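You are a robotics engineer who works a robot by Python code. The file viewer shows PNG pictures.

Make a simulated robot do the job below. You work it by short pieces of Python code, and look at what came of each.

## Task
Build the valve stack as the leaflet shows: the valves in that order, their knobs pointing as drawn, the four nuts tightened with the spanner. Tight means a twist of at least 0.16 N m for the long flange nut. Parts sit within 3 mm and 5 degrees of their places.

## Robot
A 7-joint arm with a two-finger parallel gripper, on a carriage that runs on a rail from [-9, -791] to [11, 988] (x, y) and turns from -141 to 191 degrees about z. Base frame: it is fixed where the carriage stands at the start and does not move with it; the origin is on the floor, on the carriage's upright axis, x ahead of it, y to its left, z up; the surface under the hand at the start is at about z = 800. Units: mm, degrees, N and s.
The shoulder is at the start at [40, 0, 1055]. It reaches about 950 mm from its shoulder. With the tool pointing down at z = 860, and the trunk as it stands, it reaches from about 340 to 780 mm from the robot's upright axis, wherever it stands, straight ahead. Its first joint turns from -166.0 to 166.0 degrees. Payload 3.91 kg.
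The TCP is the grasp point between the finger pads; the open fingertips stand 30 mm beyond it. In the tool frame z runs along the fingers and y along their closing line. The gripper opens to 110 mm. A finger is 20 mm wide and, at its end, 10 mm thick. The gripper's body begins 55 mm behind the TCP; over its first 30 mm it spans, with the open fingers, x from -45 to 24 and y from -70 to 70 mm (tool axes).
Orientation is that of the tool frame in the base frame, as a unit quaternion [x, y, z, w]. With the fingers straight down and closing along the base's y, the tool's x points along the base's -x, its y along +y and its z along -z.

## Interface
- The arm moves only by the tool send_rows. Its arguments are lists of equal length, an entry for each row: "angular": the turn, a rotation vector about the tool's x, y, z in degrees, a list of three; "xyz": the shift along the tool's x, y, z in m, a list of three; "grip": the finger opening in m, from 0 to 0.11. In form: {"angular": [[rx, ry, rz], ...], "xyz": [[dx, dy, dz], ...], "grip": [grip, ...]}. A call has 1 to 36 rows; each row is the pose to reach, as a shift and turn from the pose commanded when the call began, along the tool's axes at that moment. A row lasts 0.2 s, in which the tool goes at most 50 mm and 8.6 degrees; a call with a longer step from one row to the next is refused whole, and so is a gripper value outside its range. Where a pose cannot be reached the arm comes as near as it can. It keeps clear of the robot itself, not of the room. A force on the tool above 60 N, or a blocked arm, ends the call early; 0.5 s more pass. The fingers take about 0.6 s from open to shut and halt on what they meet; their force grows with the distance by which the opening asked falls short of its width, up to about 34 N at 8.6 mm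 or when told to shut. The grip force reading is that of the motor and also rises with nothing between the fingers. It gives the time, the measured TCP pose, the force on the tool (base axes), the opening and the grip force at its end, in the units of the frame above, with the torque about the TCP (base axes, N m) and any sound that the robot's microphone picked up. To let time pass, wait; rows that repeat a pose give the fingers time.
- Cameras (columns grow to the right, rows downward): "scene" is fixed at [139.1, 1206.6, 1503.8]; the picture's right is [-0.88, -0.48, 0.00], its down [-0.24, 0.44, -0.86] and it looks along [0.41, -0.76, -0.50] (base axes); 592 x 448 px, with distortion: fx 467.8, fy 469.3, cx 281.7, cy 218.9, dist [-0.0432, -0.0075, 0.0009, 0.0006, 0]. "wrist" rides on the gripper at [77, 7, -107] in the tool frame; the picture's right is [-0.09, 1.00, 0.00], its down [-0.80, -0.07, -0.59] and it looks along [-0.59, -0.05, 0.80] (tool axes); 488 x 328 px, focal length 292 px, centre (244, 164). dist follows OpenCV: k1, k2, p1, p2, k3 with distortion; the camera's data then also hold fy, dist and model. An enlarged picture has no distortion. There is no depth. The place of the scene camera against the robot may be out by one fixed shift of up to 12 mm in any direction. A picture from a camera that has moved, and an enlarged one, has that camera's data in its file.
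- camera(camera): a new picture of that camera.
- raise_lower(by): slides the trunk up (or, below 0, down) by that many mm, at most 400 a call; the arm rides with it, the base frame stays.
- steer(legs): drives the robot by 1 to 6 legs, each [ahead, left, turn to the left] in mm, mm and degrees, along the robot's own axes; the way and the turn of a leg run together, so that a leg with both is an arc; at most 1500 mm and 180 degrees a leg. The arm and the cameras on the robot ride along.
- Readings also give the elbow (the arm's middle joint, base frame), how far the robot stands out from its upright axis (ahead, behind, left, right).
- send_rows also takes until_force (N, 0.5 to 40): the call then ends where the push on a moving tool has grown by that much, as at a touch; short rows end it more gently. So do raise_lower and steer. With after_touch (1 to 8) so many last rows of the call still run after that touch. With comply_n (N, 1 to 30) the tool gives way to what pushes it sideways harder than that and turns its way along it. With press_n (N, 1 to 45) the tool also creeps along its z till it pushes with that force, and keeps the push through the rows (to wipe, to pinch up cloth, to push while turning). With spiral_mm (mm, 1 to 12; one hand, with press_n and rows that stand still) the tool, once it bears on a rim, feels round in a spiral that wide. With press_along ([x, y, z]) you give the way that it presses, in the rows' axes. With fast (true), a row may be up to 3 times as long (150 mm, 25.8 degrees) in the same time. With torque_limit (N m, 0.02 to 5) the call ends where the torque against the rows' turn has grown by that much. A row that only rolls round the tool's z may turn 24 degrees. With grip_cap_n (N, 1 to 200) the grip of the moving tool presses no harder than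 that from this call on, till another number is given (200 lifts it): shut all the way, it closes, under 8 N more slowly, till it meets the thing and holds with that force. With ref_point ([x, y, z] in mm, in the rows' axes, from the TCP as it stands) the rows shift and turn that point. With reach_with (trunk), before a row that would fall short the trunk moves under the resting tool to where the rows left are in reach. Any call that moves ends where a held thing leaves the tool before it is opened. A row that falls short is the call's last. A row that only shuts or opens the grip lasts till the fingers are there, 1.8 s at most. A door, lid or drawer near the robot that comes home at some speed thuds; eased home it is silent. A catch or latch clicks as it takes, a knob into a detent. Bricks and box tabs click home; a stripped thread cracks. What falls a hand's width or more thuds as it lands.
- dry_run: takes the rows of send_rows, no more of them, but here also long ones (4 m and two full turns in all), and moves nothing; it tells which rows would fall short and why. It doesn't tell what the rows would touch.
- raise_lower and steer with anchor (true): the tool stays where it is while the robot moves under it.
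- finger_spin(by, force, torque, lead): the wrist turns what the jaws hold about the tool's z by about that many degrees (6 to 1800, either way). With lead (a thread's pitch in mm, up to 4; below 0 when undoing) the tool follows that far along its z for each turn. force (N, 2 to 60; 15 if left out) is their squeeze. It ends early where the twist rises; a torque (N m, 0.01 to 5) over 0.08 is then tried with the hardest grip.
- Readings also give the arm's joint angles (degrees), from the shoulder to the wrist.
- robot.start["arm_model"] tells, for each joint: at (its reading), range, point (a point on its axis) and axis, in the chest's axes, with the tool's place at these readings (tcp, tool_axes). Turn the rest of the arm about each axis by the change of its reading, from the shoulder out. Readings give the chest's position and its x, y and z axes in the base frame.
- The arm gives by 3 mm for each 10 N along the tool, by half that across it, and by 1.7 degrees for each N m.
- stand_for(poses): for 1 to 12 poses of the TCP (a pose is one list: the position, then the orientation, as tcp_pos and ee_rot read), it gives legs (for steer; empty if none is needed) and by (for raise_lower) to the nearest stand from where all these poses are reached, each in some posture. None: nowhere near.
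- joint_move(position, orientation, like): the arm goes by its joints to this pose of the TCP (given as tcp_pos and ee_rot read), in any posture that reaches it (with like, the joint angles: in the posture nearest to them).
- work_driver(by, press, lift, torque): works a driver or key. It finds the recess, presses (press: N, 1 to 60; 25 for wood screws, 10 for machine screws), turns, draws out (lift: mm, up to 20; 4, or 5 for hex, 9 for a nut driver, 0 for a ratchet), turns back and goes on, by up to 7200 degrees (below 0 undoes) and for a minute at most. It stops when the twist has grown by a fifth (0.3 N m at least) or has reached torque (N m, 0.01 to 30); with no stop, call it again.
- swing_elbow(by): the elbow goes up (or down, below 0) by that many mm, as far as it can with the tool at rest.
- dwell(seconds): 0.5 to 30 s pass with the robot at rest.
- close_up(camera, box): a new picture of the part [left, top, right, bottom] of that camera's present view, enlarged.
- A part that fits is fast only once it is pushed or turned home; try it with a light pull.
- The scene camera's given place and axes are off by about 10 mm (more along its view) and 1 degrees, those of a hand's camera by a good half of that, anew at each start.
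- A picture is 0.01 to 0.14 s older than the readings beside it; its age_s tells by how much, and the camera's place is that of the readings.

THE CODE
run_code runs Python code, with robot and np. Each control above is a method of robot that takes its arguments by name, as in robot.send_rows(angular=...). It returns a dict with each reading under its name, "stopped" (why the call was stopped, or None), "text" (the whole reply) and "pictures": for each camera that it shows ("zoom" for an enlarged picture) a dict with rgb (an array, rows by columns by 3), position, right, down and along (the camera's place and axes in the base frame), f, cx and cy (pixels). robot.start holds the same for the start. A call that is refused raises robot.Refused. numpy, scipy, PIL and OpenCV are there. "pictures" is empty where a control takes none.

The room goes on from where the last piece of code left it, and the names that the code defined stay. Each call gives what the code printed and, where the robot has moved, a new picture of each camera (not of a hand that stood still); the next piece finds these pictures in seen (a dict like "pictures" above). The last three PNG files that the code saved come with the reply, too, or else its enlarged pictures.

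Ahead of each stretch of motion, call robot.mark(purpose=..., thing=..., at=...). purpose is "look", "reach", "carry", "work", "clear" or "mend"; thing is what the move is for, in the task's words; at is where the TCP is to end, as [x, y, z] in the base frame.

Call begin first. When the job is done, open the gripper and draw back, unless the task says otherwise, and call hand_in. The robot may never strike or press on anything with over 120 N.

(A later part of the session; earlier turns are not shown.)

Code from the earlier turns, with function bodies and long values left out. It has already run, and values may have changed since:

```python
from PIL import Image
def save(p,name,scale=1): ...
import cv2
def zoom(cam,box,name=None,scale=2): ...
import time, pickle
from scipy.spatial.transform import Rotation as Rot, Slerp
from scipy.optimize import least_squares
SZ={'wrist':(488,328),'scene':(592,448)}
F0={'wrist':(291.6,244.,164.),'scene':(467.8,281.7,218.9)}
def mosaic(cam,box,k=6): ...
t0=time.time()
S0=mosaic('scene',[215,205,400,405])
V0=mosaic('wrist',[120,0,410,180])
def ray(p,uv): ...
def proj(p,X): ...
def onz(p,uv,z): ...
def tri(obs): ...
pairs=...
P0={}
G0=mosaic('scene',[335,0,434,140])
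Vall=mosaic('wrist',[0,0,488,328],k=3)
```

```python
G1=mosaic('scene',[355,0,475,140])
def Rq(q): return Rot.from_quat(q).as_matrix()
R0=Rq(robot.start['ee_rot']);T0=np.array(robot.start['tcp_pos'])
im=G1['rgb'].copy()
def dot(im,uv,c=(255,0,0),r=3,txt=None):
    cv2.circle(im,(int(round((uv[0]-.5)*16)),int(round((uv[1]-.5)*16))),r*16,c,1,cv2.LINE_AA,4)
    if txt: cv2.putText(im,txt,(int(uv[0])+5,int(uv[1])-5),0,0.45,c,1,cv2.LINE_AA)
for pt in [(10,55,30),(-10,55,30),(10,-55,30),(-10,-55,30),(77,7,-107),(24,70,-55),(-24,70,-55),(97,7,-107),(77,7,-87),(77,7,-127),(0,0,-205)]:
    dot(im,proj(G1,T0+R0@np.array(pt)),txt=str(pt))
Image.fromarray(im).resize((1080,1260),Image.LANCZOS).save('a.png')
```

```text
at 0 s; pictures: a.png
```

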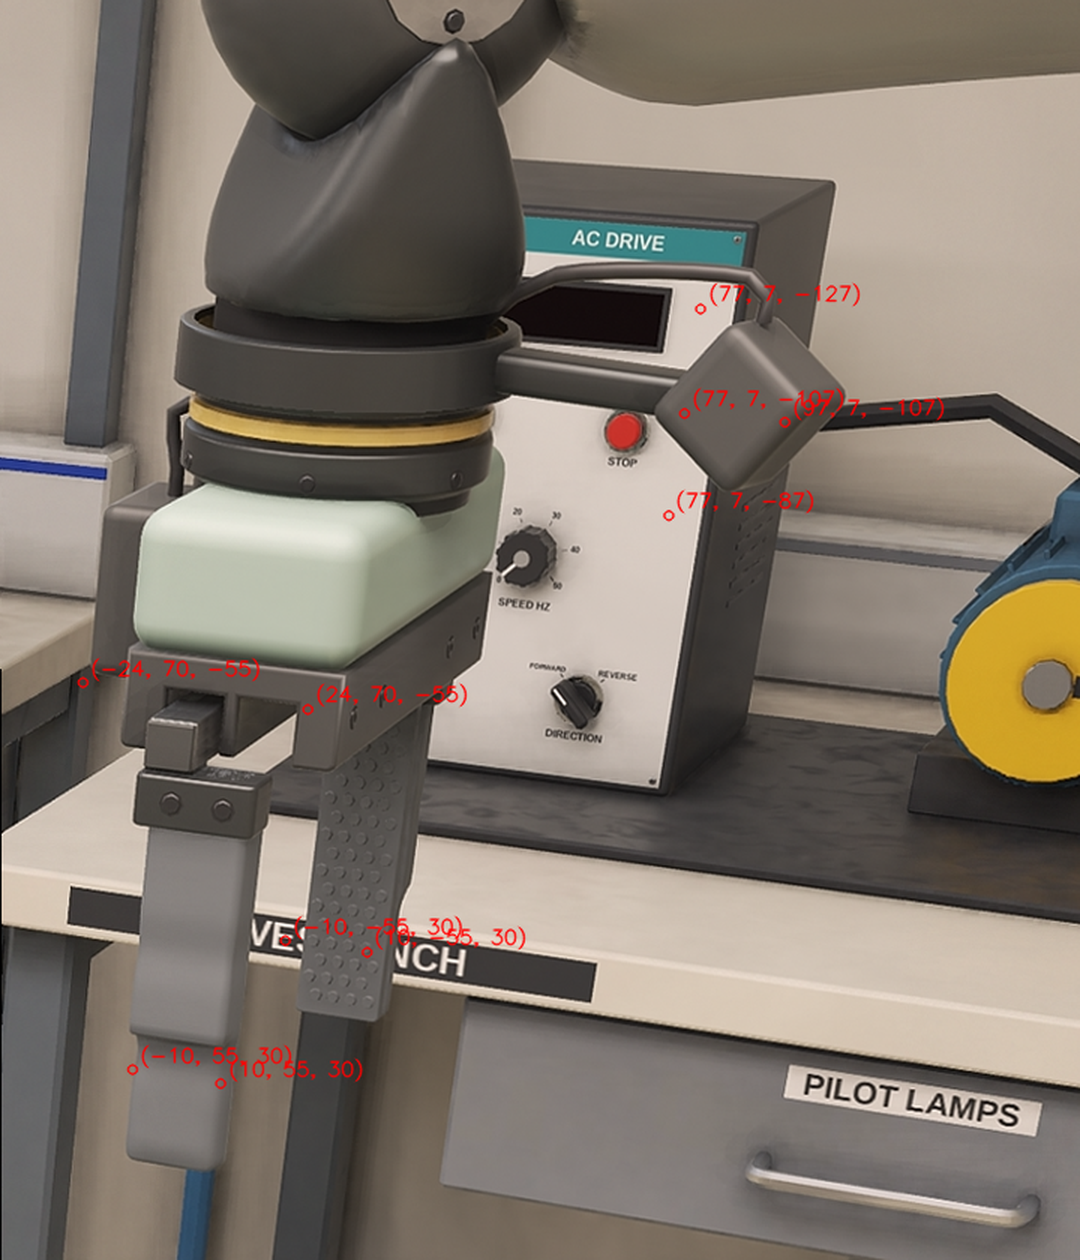

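```python
from scipy.interpolate import PchipInterpolator, CubicSpline
def Rpt(phi,th=0.,roll=0.):
    p,t=np.radians([phi,th]);a=np.array([np.cos(p),np.sin(p),0]);Z=np.array([0,0,1.])
    z=-np.cos(t)*Z+np.sin(t)*a;x=np.cos(t)*a+np.sin(t)*Z
    R=np.stack([x,np.cross(z,x),z],1)
    if roll: R=Rot.from_rotvec(a*np.radians(roll)).as_matrix()@R
    return R
ST={'last':robot.start,'grip':110.,'phi':180.}
# nominal camera mount from the start data
pw=robot.start['pictures']['wrist']
def camR(p):
    M=np.stack([p['right'],p['down'],p['along']],1);u,s,vt=np.linalg.svd(M);return u@vt
RC0=R0.T@camR(pw);TC0=R0.T@(pw['position']-T0);print(RC0,TC0)
def pose():
    r=ST['last'];return np.array(r['tcp_pos'],float),Rq(r['ee_rot'])
def angles(R,near=None):
    y=R[:,1];phi=np.degrees(np.arctan2(y[0],-y[1]));near=ST['phi'] if near is None else near
    phi=near+(phi-near+180)%360-180
    a=np.array([np.cos(np.radians(phi)),np.sin(np.radians(phi)),0])
    th=np.degrees(np.arctan2(R[:,2]@a,-R[2,2]));roll=np.degrees(np.arcsin(-y[2]))
    return phi,th,roll
def plan(wps,v=45.,w=7.8,ease=2.5,start=None,vend=None):
    """wps: (pos,phi,th,grip[,roll]); returns list of (pos,R,grip)"""
    if start is None:
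        T,R=pose();ph,th,ro=angles(R);start=np.r_[T,ph,th,ST['grip'],ro]
    K=[np.array(start,float)]+[np.r_[np.array(q[0],float),q[1],q[2],q[3],(q[4] if len(q)>4 else 0.)] for q in wps]
    K=np.array(K)
    def dist(a,b):
        ang=np.degrees(Rot.from_matrix(Rpt(a[3],a[4],a[6]).T@Rpt(b[3],b[4],b[6])).magnitude())
        return max(np.linalg.norm(a[:3]-b[:3])/v,ang/w,1e-6)
    d=[max(np.linalg.norm(K[i+1,:3]-K[i,:3])/v,np.hypot(*(K[i+1,3:5]-K[i,3:5]))/w,1e-3) for i in range(len(K)-1)]
    s=np.r_[0,np.cumsum(d)];f=PchipInterpolator(s,K) if len(K)>2 else (lambda u:K[0]+np.outer(u/s[-1],K[1]-K[0]))
    u=np.linspace(0,s[-1],300);Q=f(u);L=np.r_[0,np.cumsum([dist(Q[i],Q[i+1]) for i in range(len(Q)-1)])]
    n=max(2,int(np.ceil(L[-1]+ease)))
    tt=np.linspace(0,n,n*20+1);e=min(ease,n/2.)
    vel=np.minimum(1,np.minimum(tt,n-tt)/e) if e>0 else np.ones_like(tt)
    c=np.r_[0,np.cumsum((vel[1:]+vel[:-1])/2)];c=c/c[-1]*L[-1]
    Qs=f(np.interp(c[20::20],L,u))
    return [(q[:3],Rpt(q[3],q[4],q[6]),float(np.clip(q[5],0,110))) for q in Qs],K[-1,3]
def torows(ps,base=None):
    T,R=pose() if base is None else base
    return dict(angular=[[float(a) for a in np.degrees(Rot.from_matrix(R.T@r).as_rotvec())] for p,r,g in ps],
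        xyz=[[float(a) for a in R.T@(p-T)/1000] for p,r,g in ps],grip=[g/1000 for p,r,g in ps])
LOG=[]
def note(r,show=True):
    ST['last']=r;LOG.append({k:v for k,v in r.items() if k!='pictures'})
    ST['phi']=angles(Rq(r['ee_rot']))[0]
    if show:
        print('t',r['t'],'tcp',r['tcp_pos'],'ang',np.round(angles(Rq(r['ee_rot'])),2),'F',r['wrist_force'],'M',r.get('moment'),'w',r['gripper_width'],r['grip_force'],'J',r['joint angles'],'stop:',r['stopped'])
        known=('t:','tcp_pos','ee_rot','wrist_force','moment','gripper_width','grip_force','joint angles','elbow','trunk travel','robot x','stands out','chest ')
        ex=[l for l in r['text'].split('\n') if not l.startswith(known)]
        if ex: print('  ',' | '.join(ex))
    return r
def send(ps,show=True,**kw):
    r=robot.send_rows(**torows(ps),**kw);ST['grip']=ps[-1][2];return note(r,show)
def go(wps,v=45.,w=7.8,ease=2.5,**kw):
    ps,ph=plan(wps,v,w,ease)
    assert len(ps)<=36,len(ps)
    ST['phi']=ph
    return send(ps,**kw)
def dry(wps):
    ps=[(np.array(q[0],float),Rpt(q[1],q[2]),q[3]) for q in wps]
    print(robot.dry_run(**torows(ps))['text'])
dry([((500,350,1120),90,50,110),((551,203,894),90,50,70),((551,280,830),90,50,70),((551,280,1060),90,50,70),((519,400,1060),90,50,70),((519,400,866),90,50,70),((519,320,930),90,50,70),((450,300,1150),180,0,70)])
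ps,_=plan([((500,350,1120),90,50,110)]);print(len(ps))
```

```text
[[-0.09 -0.8  -0.59]
 [ 1.   -0.07 -0.05]
 [-0.   -0.6   0.8 ]] [  78.39    6.56 -106.4 ]
every row is in reach
16
at 0 s; pictures: scene, wrist
```

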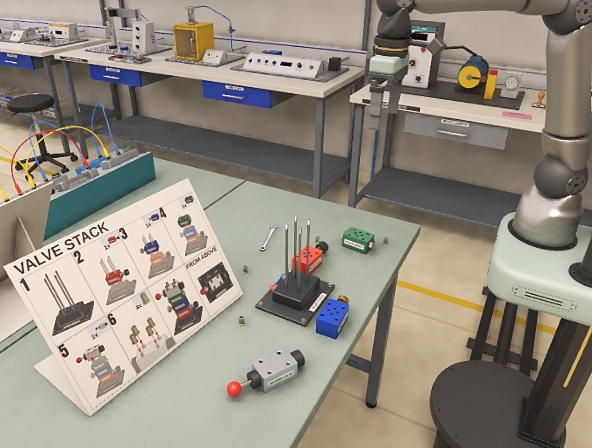

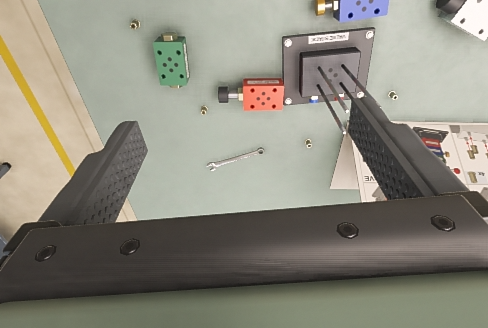

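```python
def wshot(box=(0,0,488,230),k=6):
    p=mosaic('wrist',list(box),k);p['tcp'],p['R']=pose();p['w']=ST['last']['gripper_width'];p['J']=ST['last']['joint angles'];return p
V0f=wshot()
robot.mark(purpose='reach',thing='red relief valve',at=[551,280,830])
go([((505,335,1110),90,50,100)])
V1=wshot()
T,R=pose();print(R.T@(V1['position']-T),np.degrees(Rot.from_matrix(RC0.T@R.T@camR(V1)).as_rotvec()))
save(V1,'a.png',0.5)
```

```text
t 3.9 tcp [504.2, 334.6, 1108.6] ang [90.25 49.94  0.15] F [-0.3, 0.4, -0.3] M [-0.03, 0.03, 0.02] w 99.9 0.0 J [-25.0, 20.9, -5.2, 100.5, 61.9, 57.0, 75.0] stop: None
   joints allow a turn about the tool's z of: [100.0, -250.0]
[  77.44    7.42 -107.75] [0.1  0.06 0.02]
at 4 s; pictures: scene, wrist, a.png
```

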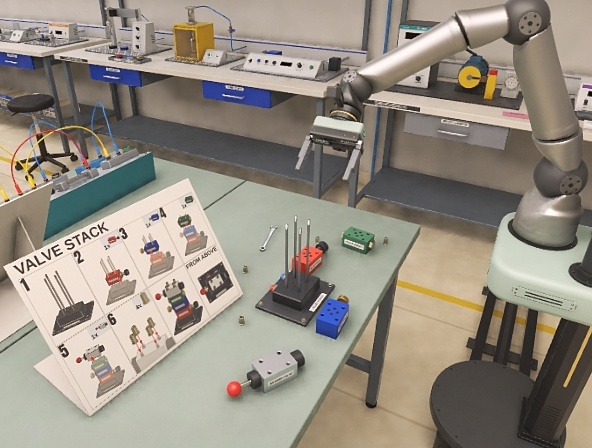

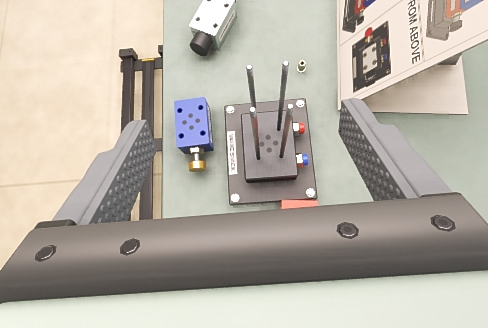

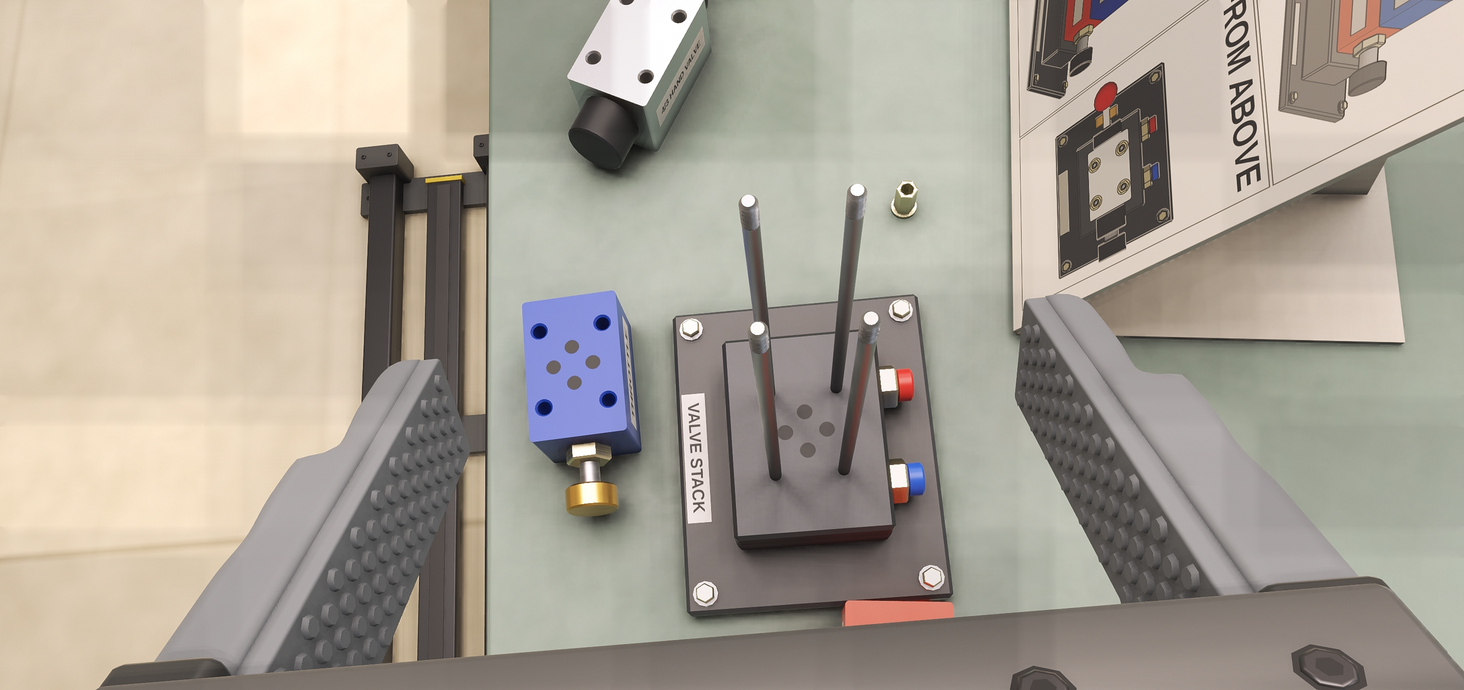

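```python
def blob(p,uv,r,bright=False,it=2):
    im=p['rgb'].astype(float);u,v=uv
    for _ in range(it):
        R=int(r*1.7)+3;x0,y0=max(0,int(u)-R),max(0,int(v)-R);c=im[y0:int(v)+R+1,x0:int(u)+R+1]
        yy,xx=np.mgrid[y0:y0+c.shape[0],x0:x0+c.shape[1]]+.5
        d=np.hypot(xx-u,yy-v)
        ci=np.median(c[d<r*0.5],0);co=np.median(c[(d>r*1.2)&(d<r*1.55)],0)
        t=((c-co)@(ci-co))/((ci-co)@(ci-co))
        m=(t>(0.7 if bright else 0.5))&(d<r*1.5)
        n,lab=cv2.connectedComponents(m.astype(np.uint8),connectivity=4)
        l=np.bincount(lab[(d<r*0.5)&m]).argmax();m=(lab==l)
        cs,_=cv2.findContours(m.astype(np.uint8),cv2.RETR_EXTERNAL,cv2.CHAIN_APPROX_NONE)
        mm=np.zeros(m.shape,np.uint8);cv2.fillPoly(mm,[cv2.convexHull(cs[0])],1);m=mm>0
        u,v=xx[m].mean(),yy[m].mean()
    return np.array([u,v]),np.sqrt(m.sum()/np.pi)
VIEWS={'S0':S0,'V0':V0f,'V1':V1}
OBS={k:{} for k in VIEWS}
def add(view,d,r,bright=False,off=(0,0),sc=1,sig=0.7):
    for k,uv in d.items():
        uv=np.array(uv,float)*sc+off
        if r:
            c,rr=blob(VIEWS[view],uv,r,bright)
            if np.linalg.norm(c-uv)>0.45*r: print('moved',view,k,uv,c,rr)
            uv=c
        OBS[view][k]=(uv,sig)
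# dots are named by their direction from the block's middle as it lies at the start
add('V0',{'gd-x':(298,355),'gd+x':(308,422),'gd-y':(268,389),'gd+y':(337,389),'rd-x':(861,561),'rd+x':(859,621),'rd-y':(829,592),'rd+y':(891,591),'md-x':(1263,421),'md+y':(1293,451)},12,off=(720,0))
add('V0',{'bd+x':(1464,54),'bd-y':(1430,17)},15,off=(720,0))
add('V0',{'t+-':(1346,796),'t--':(1362,666)},9,True,off=(720,0))
add('V1',{'bd+x':(592,362),'bd-y':(574,382),'bd-x':(553,367),'bd+y':(572,346),'md+y':(804,411),'md+x':(827,429),'md-y':(808,450)},14,sc=2)
add('V1',{'t+-':(870,318),'t--':(757,329),'t++':(857,190),'t-+':(748,201)},12,True,sc=2)
add('S0',{'gd-y':(872,164),'gd-x':(881,180),'gd+y':(852,183),'gd+x':(843,167),'rd-x':(574,303),'rd+y':(542,306),'rd+x':(535,289),'bd-y':(718,620),'bd-x':(734,644),'bd+y':(698,652),'bd+x':(682,627),'md+x':(467,465),'md+y':(478,487)},8)
def sheet(items,name,R=40,s=3,cols=8):
    tiles=[]
    for p,uv,lab in items:
        M=np.array([[s,0,-(uv[0]-R)*s+0.5*s-0.5],[0,s,-(uv[1]-R)*s+0.5*s-0.5]])
        t=cv2.warpAffine(p['rgb'],M,(2*R*s,2*R*s),flags=cv2.INTER_CUBIC)
        c=R*s;cv2.line(t,(c-6,c),(c+5,c),(0,255,255),1);cv2.line(t,(c,c-6),(c,c+5),(0,255,255),1)
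        cv2.putText(t,lab,(2,14),0,0.5,(255,255,0),1,cv2.LINE_AA);tiles.append(t)
    while len(tiles)%cols: tiles.append(np.zeros_like(tiles[0]))
    Image.fromarray(np.vstack([np.hstack(tiles[i:i+cols]) for i in range(0,len(tiles),cols)])).save(name)
sheet([(VIEWS[v],o[0],v+k) for v in OBS for k,o in OBS[v].items()],'a.png',R=25,s=3)
def crop(p,box,name,s=1.):
    Image.fromarray(p['rgb'][box[1]:box[3],box[0]:box[2]]).resize((int((box[2]-box[0])*s),int((box[3]-box[1])*s)),Image.LANCZOS).save(name)
crop(V1,(1000,0,2000,1280),'b.png');crop(V0f,(2000,0,2928,900),'c.png')
```

```text
moved S0 rd+y [542. 306.] [547.61 306.9 ] 10.418429401242426
at 4 s; pictures: a.png, b.png, c.png
```

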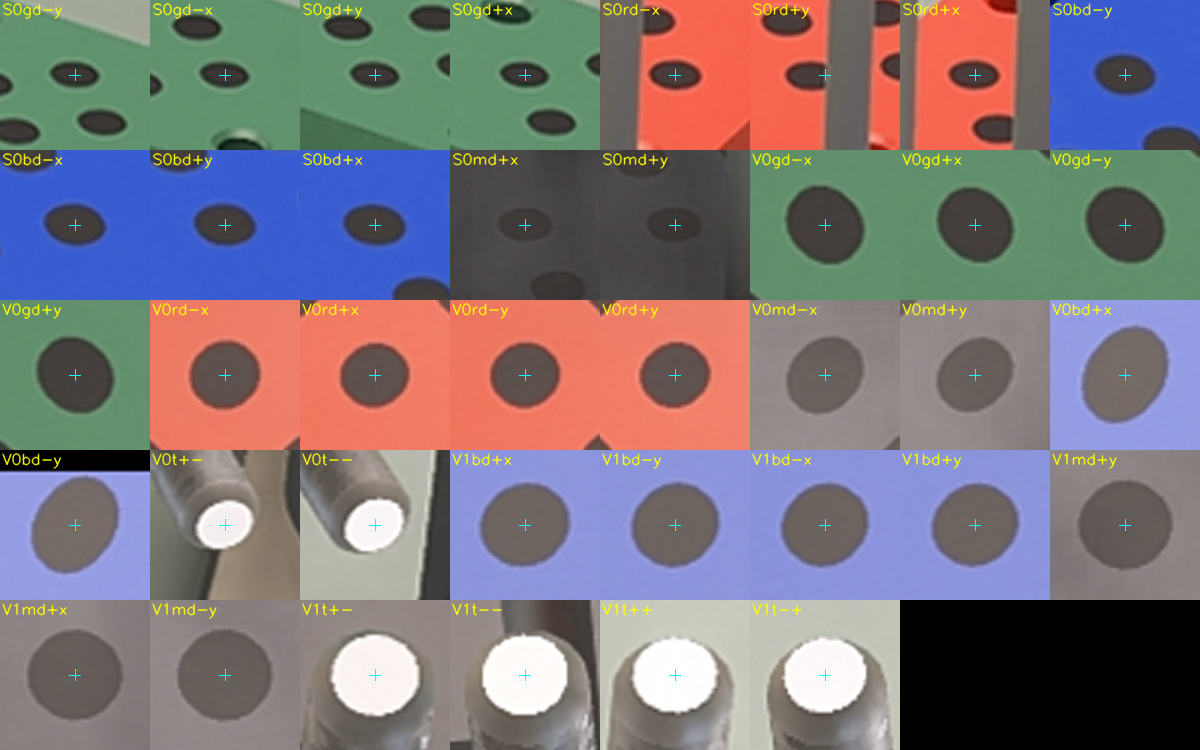

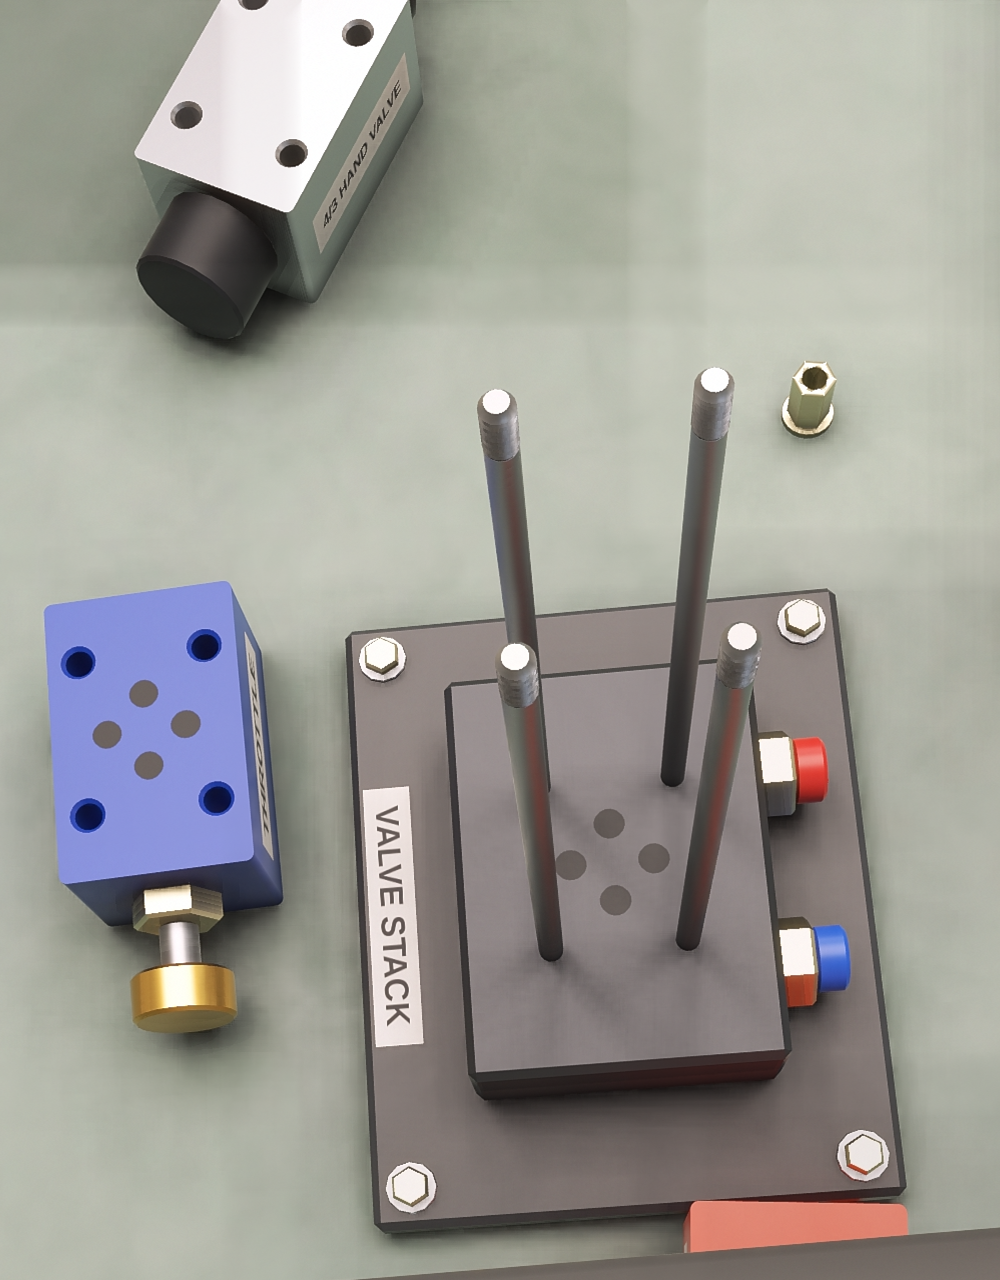

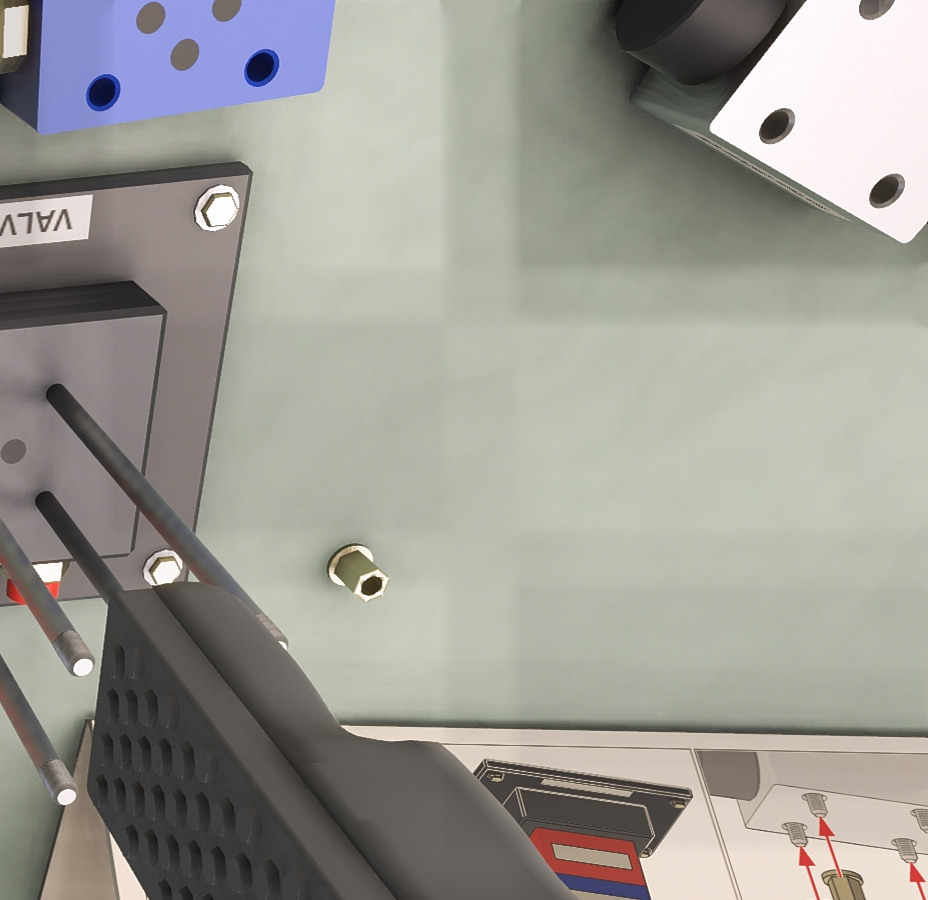

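```python
del OBS['S0']['rd+y']
def hole(p,uv,r,thr=22):
    im=cv2.GaussianBlur(p['rgb'],(3,3),0).astype(float);u,v=uv
    for _ in range(2):
        R=int(r*1.7)+3;x0,y0=max(0,int(u)-R),max(0,int(v)-R);c=im[y0:int(v)+R+1,x0:int(u)+R+1]
        yy,xx=np.mgrid[y0:y0+c.shape[0],x0:x0+c.shape[1]]+.5;d=np.hypot(xx-u,yy-v)
        co=np.median(c[(d>r*1.2)&(d<r*1.45)],0)
        m=((np.linalg.norm(c-co,axis=2)>thr)&(d<r*1.3)).astype(np.uint8)
        m=cv2.morphologyEx(m,cv2.MORPH_CLOSE,np.ones((3,3),np.uint8))
        n,lab=cv2.connectedComponents(m);l=np.bincount(lab[(d<r*.8)&(m>0)]).argmax()
        cs,_=cv2.findContours((lab==l).astype(np.uint8),cv2.RETR_EXTERNAL,cv2.CHAIN_APPROX_NONE)
        mm=np.zeros(m.shape,np.uint8);cv2.fillPoly(mm,[cv2.convexHull(cs[0])],1);m=mm>0
        u,v=xx[m].mean(),yy[m].mean()
    return np.array([u,v]),np.sqrt(m.sum()/np.pi)
def addh(view,d,r,off=(0,0),sc=1,sig=1.0,thr=30):
    for k,uv in d.items():
        uv=np.array(uv,float)*sc+off;c,rr=hole(VIEWS[view],uv,r,thr)
        if np.linalg.norm(c-uv)>0.3*r: print('moved',view,k,uv,c,rr)
        OBS[view][k]=(c,sig)
addh('S0',{k:pairs[k][0] for k in ['g+-','g--','g++','g-+','r--','b+-','b++']},10)
addh('S0',{'b--':(770,616),'b-+':(731,685),'h+-':(384,886),'h--':(438,951),'h++':(274,937),'h-+':(326,1005)},13)
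addh('V0',{k:pairs[k][1] for k in ['g+-','g--','g++','g-+','r--','r+-','r++','r-+']},14,off=(720,0))
addh('V0',{'b+-':(103,92),'b++':(261,67),'h+-':(777,125),'h++':(887,190)},19,off=(2000,0))
addh('V1',{'b+-':(216,798),'b++':(204,645),'b--':(88,815),'b-+':(78,662),'h+-':(291,152),'h++':(357,33),'h--':(186,114)},17,off=(1000,0))
add('S0',{k:pairs[k][0] for k in ['n1','n2','n3','n4','ring','B--','B-+','B++']},0,sig=1.5)
add('S0',{'t+-':(484.5,64),'t--':(563.5,86),'t++':(430.5,114),'t-+':(511.5,137)},0,sig=1.2)
add('V0',{k:pairs[k][1] for k in ['n1','n2','n3','n4','ring','B--','B-+','B++','B+-']},0,off=(720,0),sig=1.5)
add('V1',{'n4':(815,377),'B--':(409,1187),'B-+':(380,656),'B++':(802,616),'B+-':(864,1154)},0,off=(1000,0),sig=1.5)
sheet([(VIEWS[v],o[0],v+k) for v in OBS for k,o in OBS[v].items() if 'd' not in k],'a.png',R=25,s=3,cols=10)
crop(V1,(500,650,1100,1380),'b.png',1.5);crop(V1,(1950,520,2550,1250),'c.png',1.5)
```

```text
at 4 s; pictures: a.png, b.png, c.png
```

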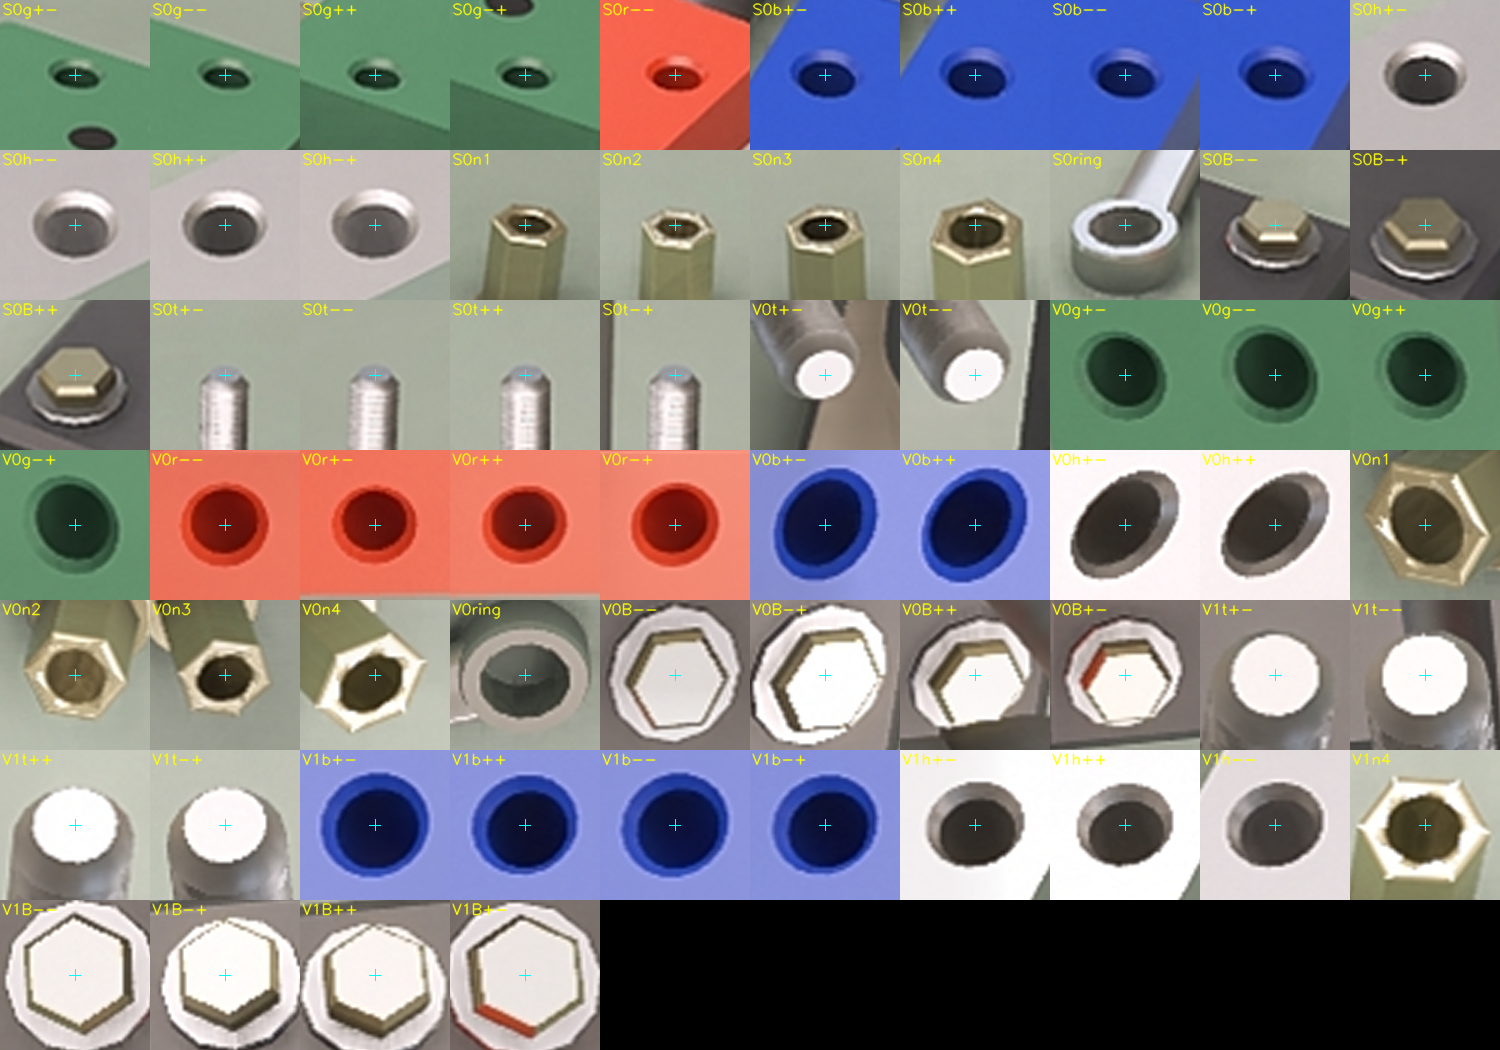

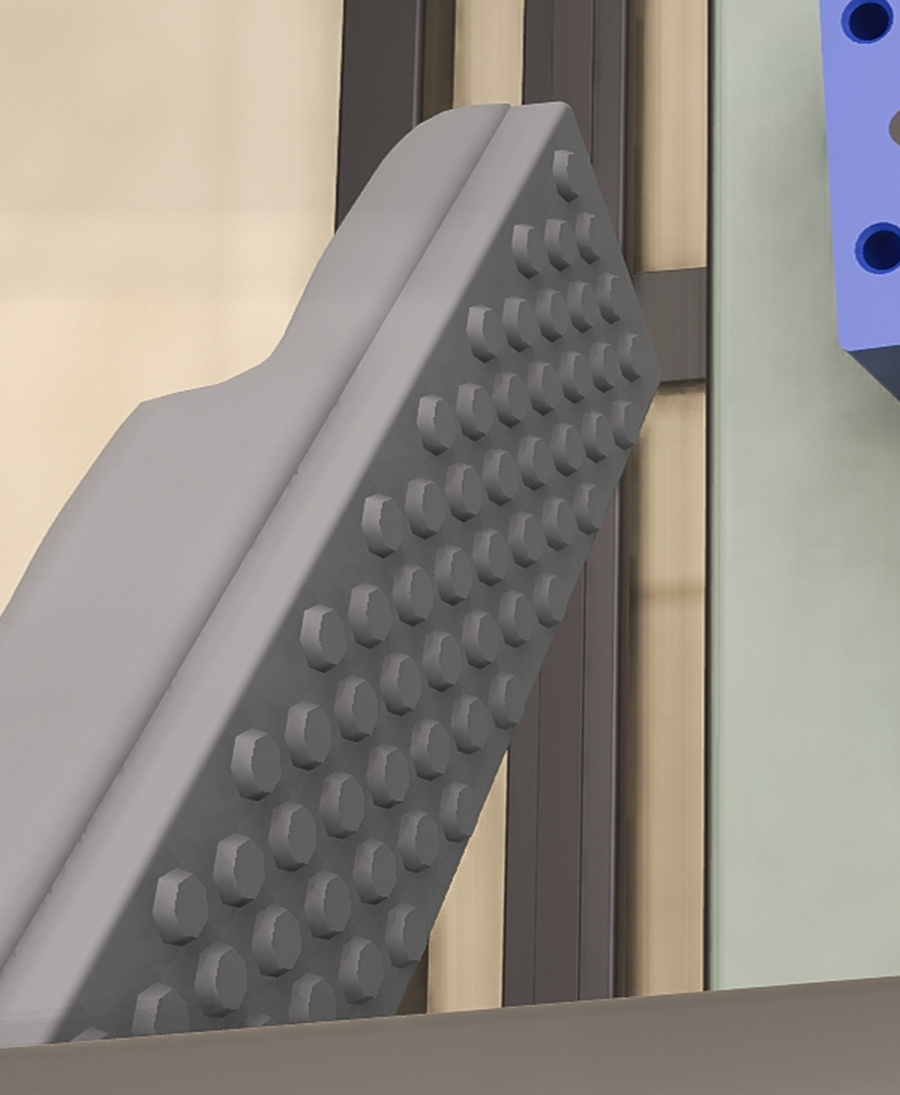

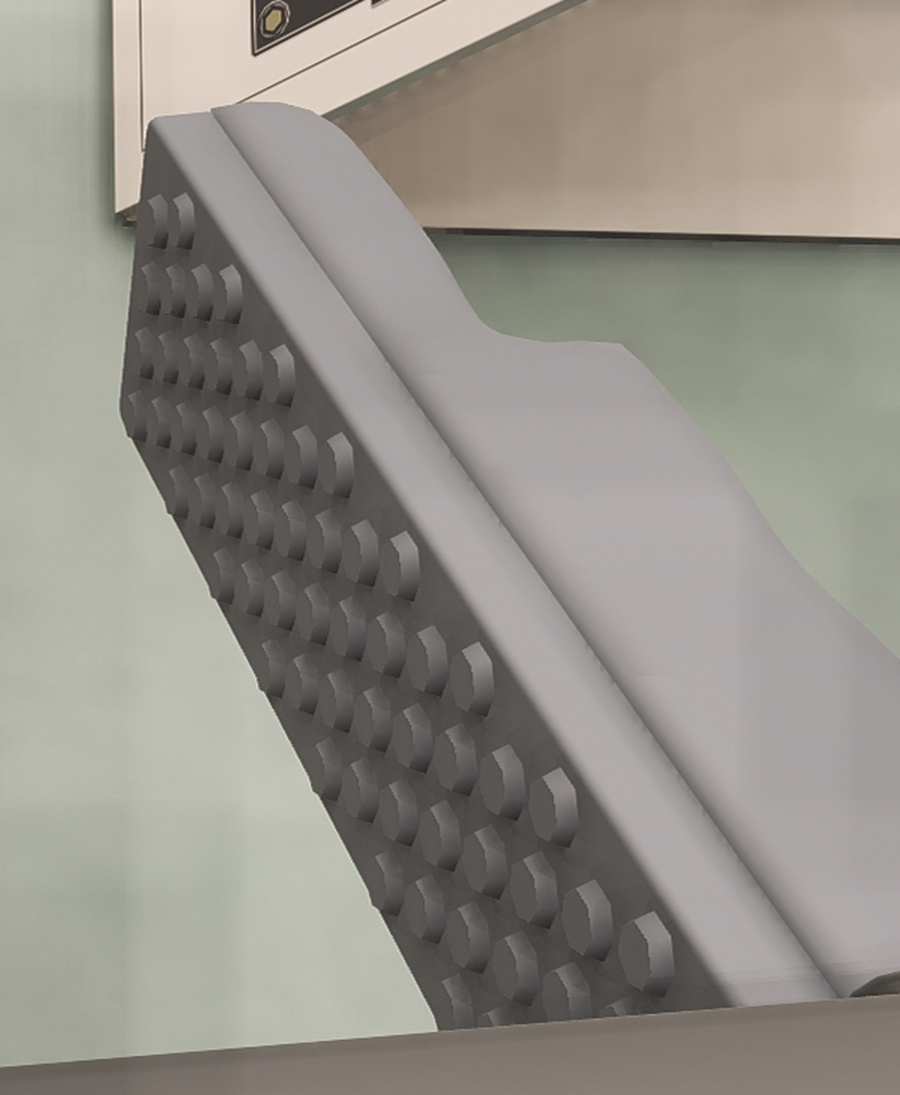

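```python
add('S0',{'B--':(691,473.5),'B-+':(533,681.5),'B++':(274,584),'n2':(615,191),'n3':(181,365),'n4':(157.5,670.5)},0,sig=1.2)
add('V0',{'B--':(1009.5,259),'B-+':(1501,209.5),'B++':(1446,570),'B+-':(1012,610),'n4':(1652,585)},0,off=(720,0),sig=1.2)
add('V1',{'B--':(409.5,1186),'B-+':(380.5,653.5),'B++':(802.5,614),'B+-':(864.5,1152.5)},0,off=(1000,0),sig=1.2)
FING=[(99.9,1,-1,(880,717.3)),(99.9,-1,-1,(942,900)),(99.9,1,1,(2048.7,598.7)),(99.9,-1,1,(2029.3,796.7)),
      (110,1,-1,(824,724)),(110,-1,-1,(888,905)),(110,1,1,(2111,591)),(110,-1,1,(2087,790))]
TCn=np.array([77.4,7.0,-107.2]);RCn=RC0.copy()
SG={'+':1,'-':-1}
X={'ct':np.zeros(3),'cr':np.zeros(3),'st':np.zeros(3),'sr':np.zeros(3),'pat':np.array([32.,40.5,9.5,9.5]),'fg':np.array([10,0.3,30.]),
 'o_r':np.array([551,302,836,0.]),'o_g':np.array([475,143,836,0.]),'o_b':np.array([410,467,836,0.]),'o_m':np.array([519,422,836,0.]),'o_h':np.array([440,680,842,-25.]),'zt':np.array([1002.])}
def point(X,k):
    if k[0] in 'rgbmht' and k!='ring' and (k[1] in '+-' or k[1]=='d'):
        o=X['o_m' if k[0]=='t' else 'o_'+k[0]];pat=X['pat'];sw=k[0]=='g'
        if k[1]=='d':
            dx,dy=(pat[3],pat[2]) if sw else (pat[2],pat[3])
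            l=np.array([SG[k[2]]*dx,0]) if k[3]=='x' else np.array([0,SG[k[2]]*dy])
        else:
            a,b=(pat[1],pat[0]) if sw else (pat[0],pat[1]);l=np.array([SG[k[1]]*a/2,SG[k[2]]*b/2])
        c,s=np.cos(np.radians(o[3])),np.sin(np.radians(o[3]))
        return np.array([o[0]+c*l[0]-s*l[1],o[1]+s*l[0]+c*l[1],X['zt'][0] if k[0]=='t' else o[2]])
    return X['p_'+k]
def rv(v): return Rot.from_rotvec(np.radians(v)).as_matrix()
def toolpose_cam(p):
    R=camR(p)@RCn.T;return p['position']-R@TCn,R
def mount(X): return TCn+X['ct'],RCn@rv(X['cr'])
def mk(p,pos,M):
    q=dict(p);q.update(position=pos,right=M[:,0],down=M[:,1],along=M[:,2]);return q
def toolpose(p,X=None,v=None):
    T,R=toolpose_cam(p);T=(T+p['tcp'])/2
    if X is not None and 'v_'+str(v) in X: T=T+X['v_'+v][:3];R=R@rv(X['v_'+v][3:])
    return T,R
def cal(p,X_=None,v=None):
    X_=X if X_ is None else X_
    if 'tcp' not in p: return mk(p,p['position']+X_['st'],camR(p)@rv(X_['sr']))
    T,R=toolpose(p,X_,v);t,M=mount(X_);return mk(p,T+R@t,R@M)
def intool(p,X_=None):
    t,M=mount(X if X_ is None else X_);return mk(p,t,M)
EXTRA=[]
def resid(X,parts=False):
    out={}
    for v in OBS:
        c=cal(VIEWS[v],X,v);ks=list(OBS[v])
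        if not ks: continue
        e=proj(c,np.array([point(X,k) for k in ks]))-np.array([OBS[v][k][0] for k in ks])
        out[v]=(e/np.array([OBS[v][k][1] for k in ks])[:,None]).ravel()
        if 'v_'+v in X: out['p'+v]=X['v_'+v]/np.array([.4,.4,.4,.06,.06,.06])
    c=intool(V1,X)
    out['fing']=np.concatenate([(proj(c,[sx*X['fg'][0],sy*(w/2+X['fg'][1]),X['fg'][2]])-uv)/2.5 for w,sx,sy,uv in FING])
    out['prior']=np.r_[X['ct']/5,X['cr']/.6,X['st']/14,X['sr']/1.,(X['fg']-[10,.3,30])/[.5,.6,.6]]
    for i,f in enumerate(EXTRA): out['x%d'%i]=np.atleast_1d(f(X))
    return out if parts else np.concatenate(list(out.values()))
def solve(show=True):
    global X,SD
    for v in OBS:
        if 'tcp' in VIEWS[v] and 'v_'+v not in X: X['v_'+v]=np.zeros(6)
        for k in OBS[v]:
            try: point(X,k)
            except KeyError:
                ob=[(cal(VIEWS[u],X,u),OBS[u][k][0]) for u in OBS if k in OBS[u]]
                X['p_'+k]=tri(ob)[0] if len(ob)>1 else onz(ob[0][0],ob[0][1],815)
    ks=list(X);n=np.cumsum([0]+[len(X[k]) for k in ks]);un=lambda x:{k:x[n[i]:n[i+1]] for i,k in enumerate(ks)}
    s=least_squares(lambda x:resid(un(x)),np.concatenate([X[k] for k in ks]),loss='soft_l1',f_scale=2,x_scale='jac')
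    X=un(s.x);SD=un(np.sqrt(np.diag(np.linalg.pinv(s.jac.T@s.jac))))
    if show:
        for k in ks: print(k,X[k],'+-',SD[k])
        print({k:round(float(np.sqrt(np.mean(e**2))),2) for k,e in resid(X,True).items()})
solve()
```

```text
ct [ 0.28  0.18 -2.27] +- [0.58 0.18 0.98]
cr [-0.06 -0.29  1.07] +- [0.05 0.05 0.07]
st [ 2.05 -8.75 13.91] +- [2.06 3.72 3.03]
sr [ 0.01 -0.15 -0.19] +- [0.15 0.09 0.07]
pat [32.13 40.67  9.9   9.54] +- [0.16 0.19 0.07 0.07]
fg [ 9.81  1.41 29.96] +- [0.11 0.39 0.5 ]
o_r [555.63 302.44 839.12  -5.52] +- [0.58 0.47 1.8  0.31]
o_g [475.92 146.56 838.9   -6.08] +- [0.56 0.87 2.02 0.29]
o_b [413.4  468.43 838.91   2.22] +- [0.49 0.78 1.61 0.2 ]
o_m [524.78 423.29 839.25  -0.56] +- [0.45 0.63 1.68 0.13]
o_h [453.5  654.55 838.75 -29.37] +- [0.58 1.46 1.61 0.25]
zt [1007.61] +- [1.1]
p_n1 [412.83  94.2  816.23] +- [0.72 1.31 2.47]
p_n2 [582.67 181.48 816.69] +- [0.95 0.96 2.28]
p_n3 [685.2  395.27 817.1 ] +- [1.14 0.81 2.01]
p_n4 [590.93 558.87 817.15] +- [0.75 1.16 1.8 ]
p_ring [696.87 289.54 806.47] +- [1.33 0.79 2.27]
p_B-- [468.77 353.49 812.5 ] +- [0.45 0.52 1.88]
p_B-+ [470.09 494.14 813.13] +- [0.49 0.91 1.78]
p_B++ [580.57 493.31 813.17] +- [0.69 0.93 1.85]
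v_V0 [-0.18  0.17 -0.25  0.    0.   -0.02] +- [0.4  0.38 0.39 0.05 0.05 0.05]
p_B+- [579.33 352.72 812.46] +- [0.81 0.59 2.61]
v_V1 [ 0.18 -0.17  0.24 -0.    0.    0.01] +- [0.4  0.38 0.39 0.05 0.06 0.05]
{'S0': 0.39, 'V0': 0.43, 'pV0': 0.38, 'V1': 0.2, 'pV1': 0.36, 'fing': 0.39, 'prior': 0.76}
at 4 s; pictures: none, as the robot has not moved
```

```python
def loc(o,P):
    c,s=np.cos(np.radians(o[3])),np.sin(np.radians(o[3]));d=np.asarray(P)-o[:3]
    return np.array([c*d[0]+s*d[1],-s*d[0]+c*d[1],d[2]])
def glob(o,l):
    c,s=np.cos(np.radians(o[3])),np.sin(np.radians(o[3]))
    return o[:3]+np.array([c*l[0]-s*l[1],s*l[0]+c*l[1],l[2]])
c0=cal(V0f,X,'V0');c1=cal(V1,X,'V1');cs=cal(S0)
for uv in [(740,518),(985,516),(974,660),(742,662)]: print('red',loc(X['o_r'],onz(c0,(uv[0]+720,uv[1]),839)))
for uv in [(589,570),(620,520),(620,617)]: print('knob',loc(X['o_r'],onz(c0,(uv[0]+720,uv[1]),819)))
for uv in [(44,605),(231,581),(253,857),(61,883)]: print('blue',loc(X['o_b'],onz(c1,(uv[0]+1000,uv[1]),839)))
print('blue knob',loc(X['o_b'],onz(c1,(1185,1015),819)))
for uv in [(135,153),(289,212)]: print('hand',loc(X['o_h'],onz(c1,(uv[0]+1000,uv[1]),839)))
for uv in [(218,944),(293,1044),(495,949),(412,855)]: print('hand',loc(X['o_h'],onz(cs,uv,839)))
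print('ball',loc(X['o_h'],onz(cs,(114,1105),819)))
for uv in [(198,255),(371,254),(400,512),(241,512)]: print('green',loc(X['o_g'],onz(c0,(uv[0]+720,uv[1]),839)))
for uv in [(346,633),(834,591),(907,1190),(376,1228)]: print('plate',onz(c1,(uv[0]+1000,uv[1]),807))
print('blue bottom corner',tri([(cs,(605,765)),(c1,(1269,657))]))
for uv in [(490,100),(485,640)]: print('table edge',onz(c1,(uv[0]*2,uv[1]*2),799))
print('leaflet',tri([(cs,(170,538)),(c1,(2028,668))]))
im=S0['rgb'].copy()
for o,L,W in [('o_r',37,23),('o_b',37,23),('o_h',37,23),('o_g',23,37)]:
    for sx in(-1,1):
        for sy in(-1,1):
            for z in(0,-40): dot(im,proj(cs,glob(X[o],[sx*W,sy*L,z])),(255,255,0))
Image.fromarray(im).save('a.png')
```

```text
red [-24.32 -37.15  -0.12]
red [-24.11  36.97  -0.12]
red [23.6  36.99 -0.12]
red [ 23.41 -36.98  -0.12]
knob [  0.38 -85.6  -20.12]
knob [-16.15 -74.84 -20.12]
knob [ 16.7  -76.51 -20.12]
blue [-23.87  37.25   0.09]
blue [24.23 36.71  0.09]
blue [ 23.83 -36.54   0.09]
blue [-23.64 -36.78   0.09]
blue knob [ -0.01 -68.58 -19.91]
hand [-23.6  -36.33   0.25]
hand [ 23.69 -36.96   0.25]
hand [22.99 36.79  0.25]
hand [-23.56  36.45   0.25]
hand [-24.69 -36.12   0.25]
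hand [ 22.8  -35.16   0.25]
ball [  0.23  85.98 -19.75]
green [-36.93 -23.56   0.1 ]
green [-37.18  24.15   0.1 ]
green [36.75 23.61  0.1 ]
green [ 36.68 -24.2    0.1 ]
plate [460.66 503.89 807.  ]
plate [590.54 501.91 807.  ]
plate [589.2  343.56 807.  ]
plate [459.28 344.59 807.  ]
blue bottom corner (array([436.84, 503.93, 795.95]), [np.float64(0.8804849446902825), np.float64(0.880484944690346)])
table edge [358.29 657.98 799.  ]
table edge [353.65 340.43 799.  ]
leaflet (array([638.75, 477.37, 801.28]), [np.float64(0.0544091236249295), np.float64(0.05440912362519222)])
at 4 s; pictures: a.png
```

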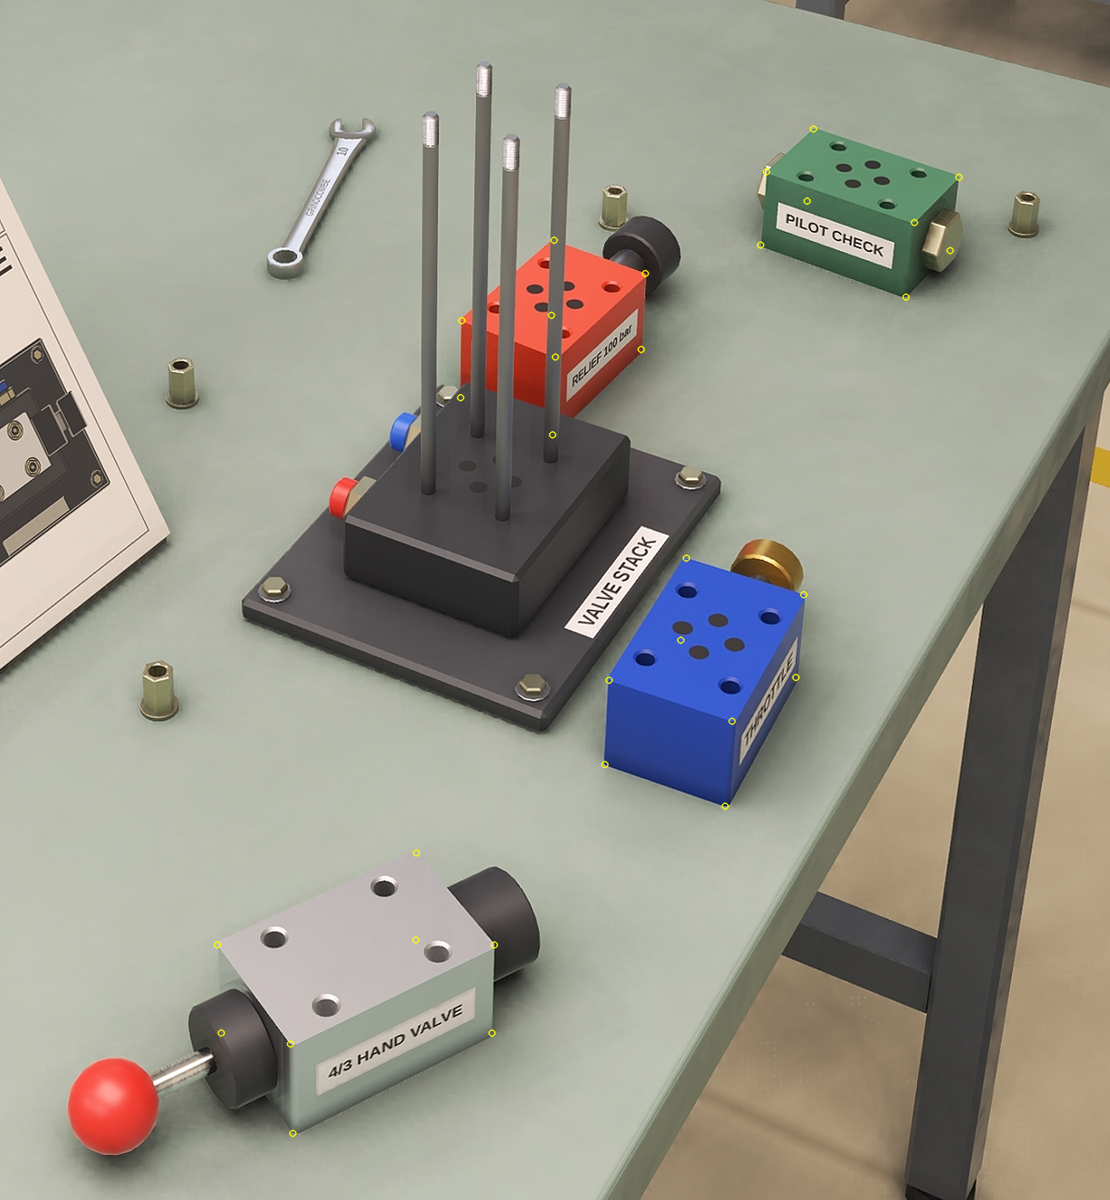

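```python
gr=glob(X['o_r'],[0,-24,-7]);phr=90+X['o_r'][3];print(gr,phr)
Rg=Rpt(phr,50)
pre=gr-Rg[:,2]*35+np.array([0,0,45.])
go([(pre,phr,50,72)])
V2=wshot();VIEWS['V2']=V2;OBS['V2']={}
T,R=pose();print(R.T@(V2['position']-T),np.degrees(Rot.from_matrix(RC0.T@R.T@camR(V2)).as_rotvec()))
def overlay(v,name,keys=None,s=0.5):
    p=VIEWS[v];c=cal(p,X,v);im=p['rgb'].copy()
    for k in keys or sorted({k for u in OBS for k in OBS[u]}):
        P=point(X,k)
        if (P-c['position'])@c['along']>10:
            uv=proj(c,P)
            if 0<uv[0]<im.shape[1] and 0<uv[1]<im.shape[0]: dot(im,uv,(0,255,255),5,k)
    Image.fromarray(im).resize((int(im.shape[1]*s),int(im.shape[0]*s)),Image.LANCZOS).save(name)
overlay('V2','a.png')
```

```text
[553.32 278.55 832.12] 84.48325356421543
t 6.1 tcp [551.8, 251.1, 902.5] ang [84.06 50.13 -0.26] F [0.4, -0.5, 0.0] M [0.01, 0.01, -0.01] w 72.3 0.0 J [-14.0, 41.2, -4.0, 106.4, 79.8, 50.8, 42.6] stop: None
   joints allow a turn about the tool's z of: [130.0, -320.0]
[  76.91    6.77 -107.55] [-0.02 -0.19 -0.06]
at 6 s; pictures: scene, wrist, a.png
```

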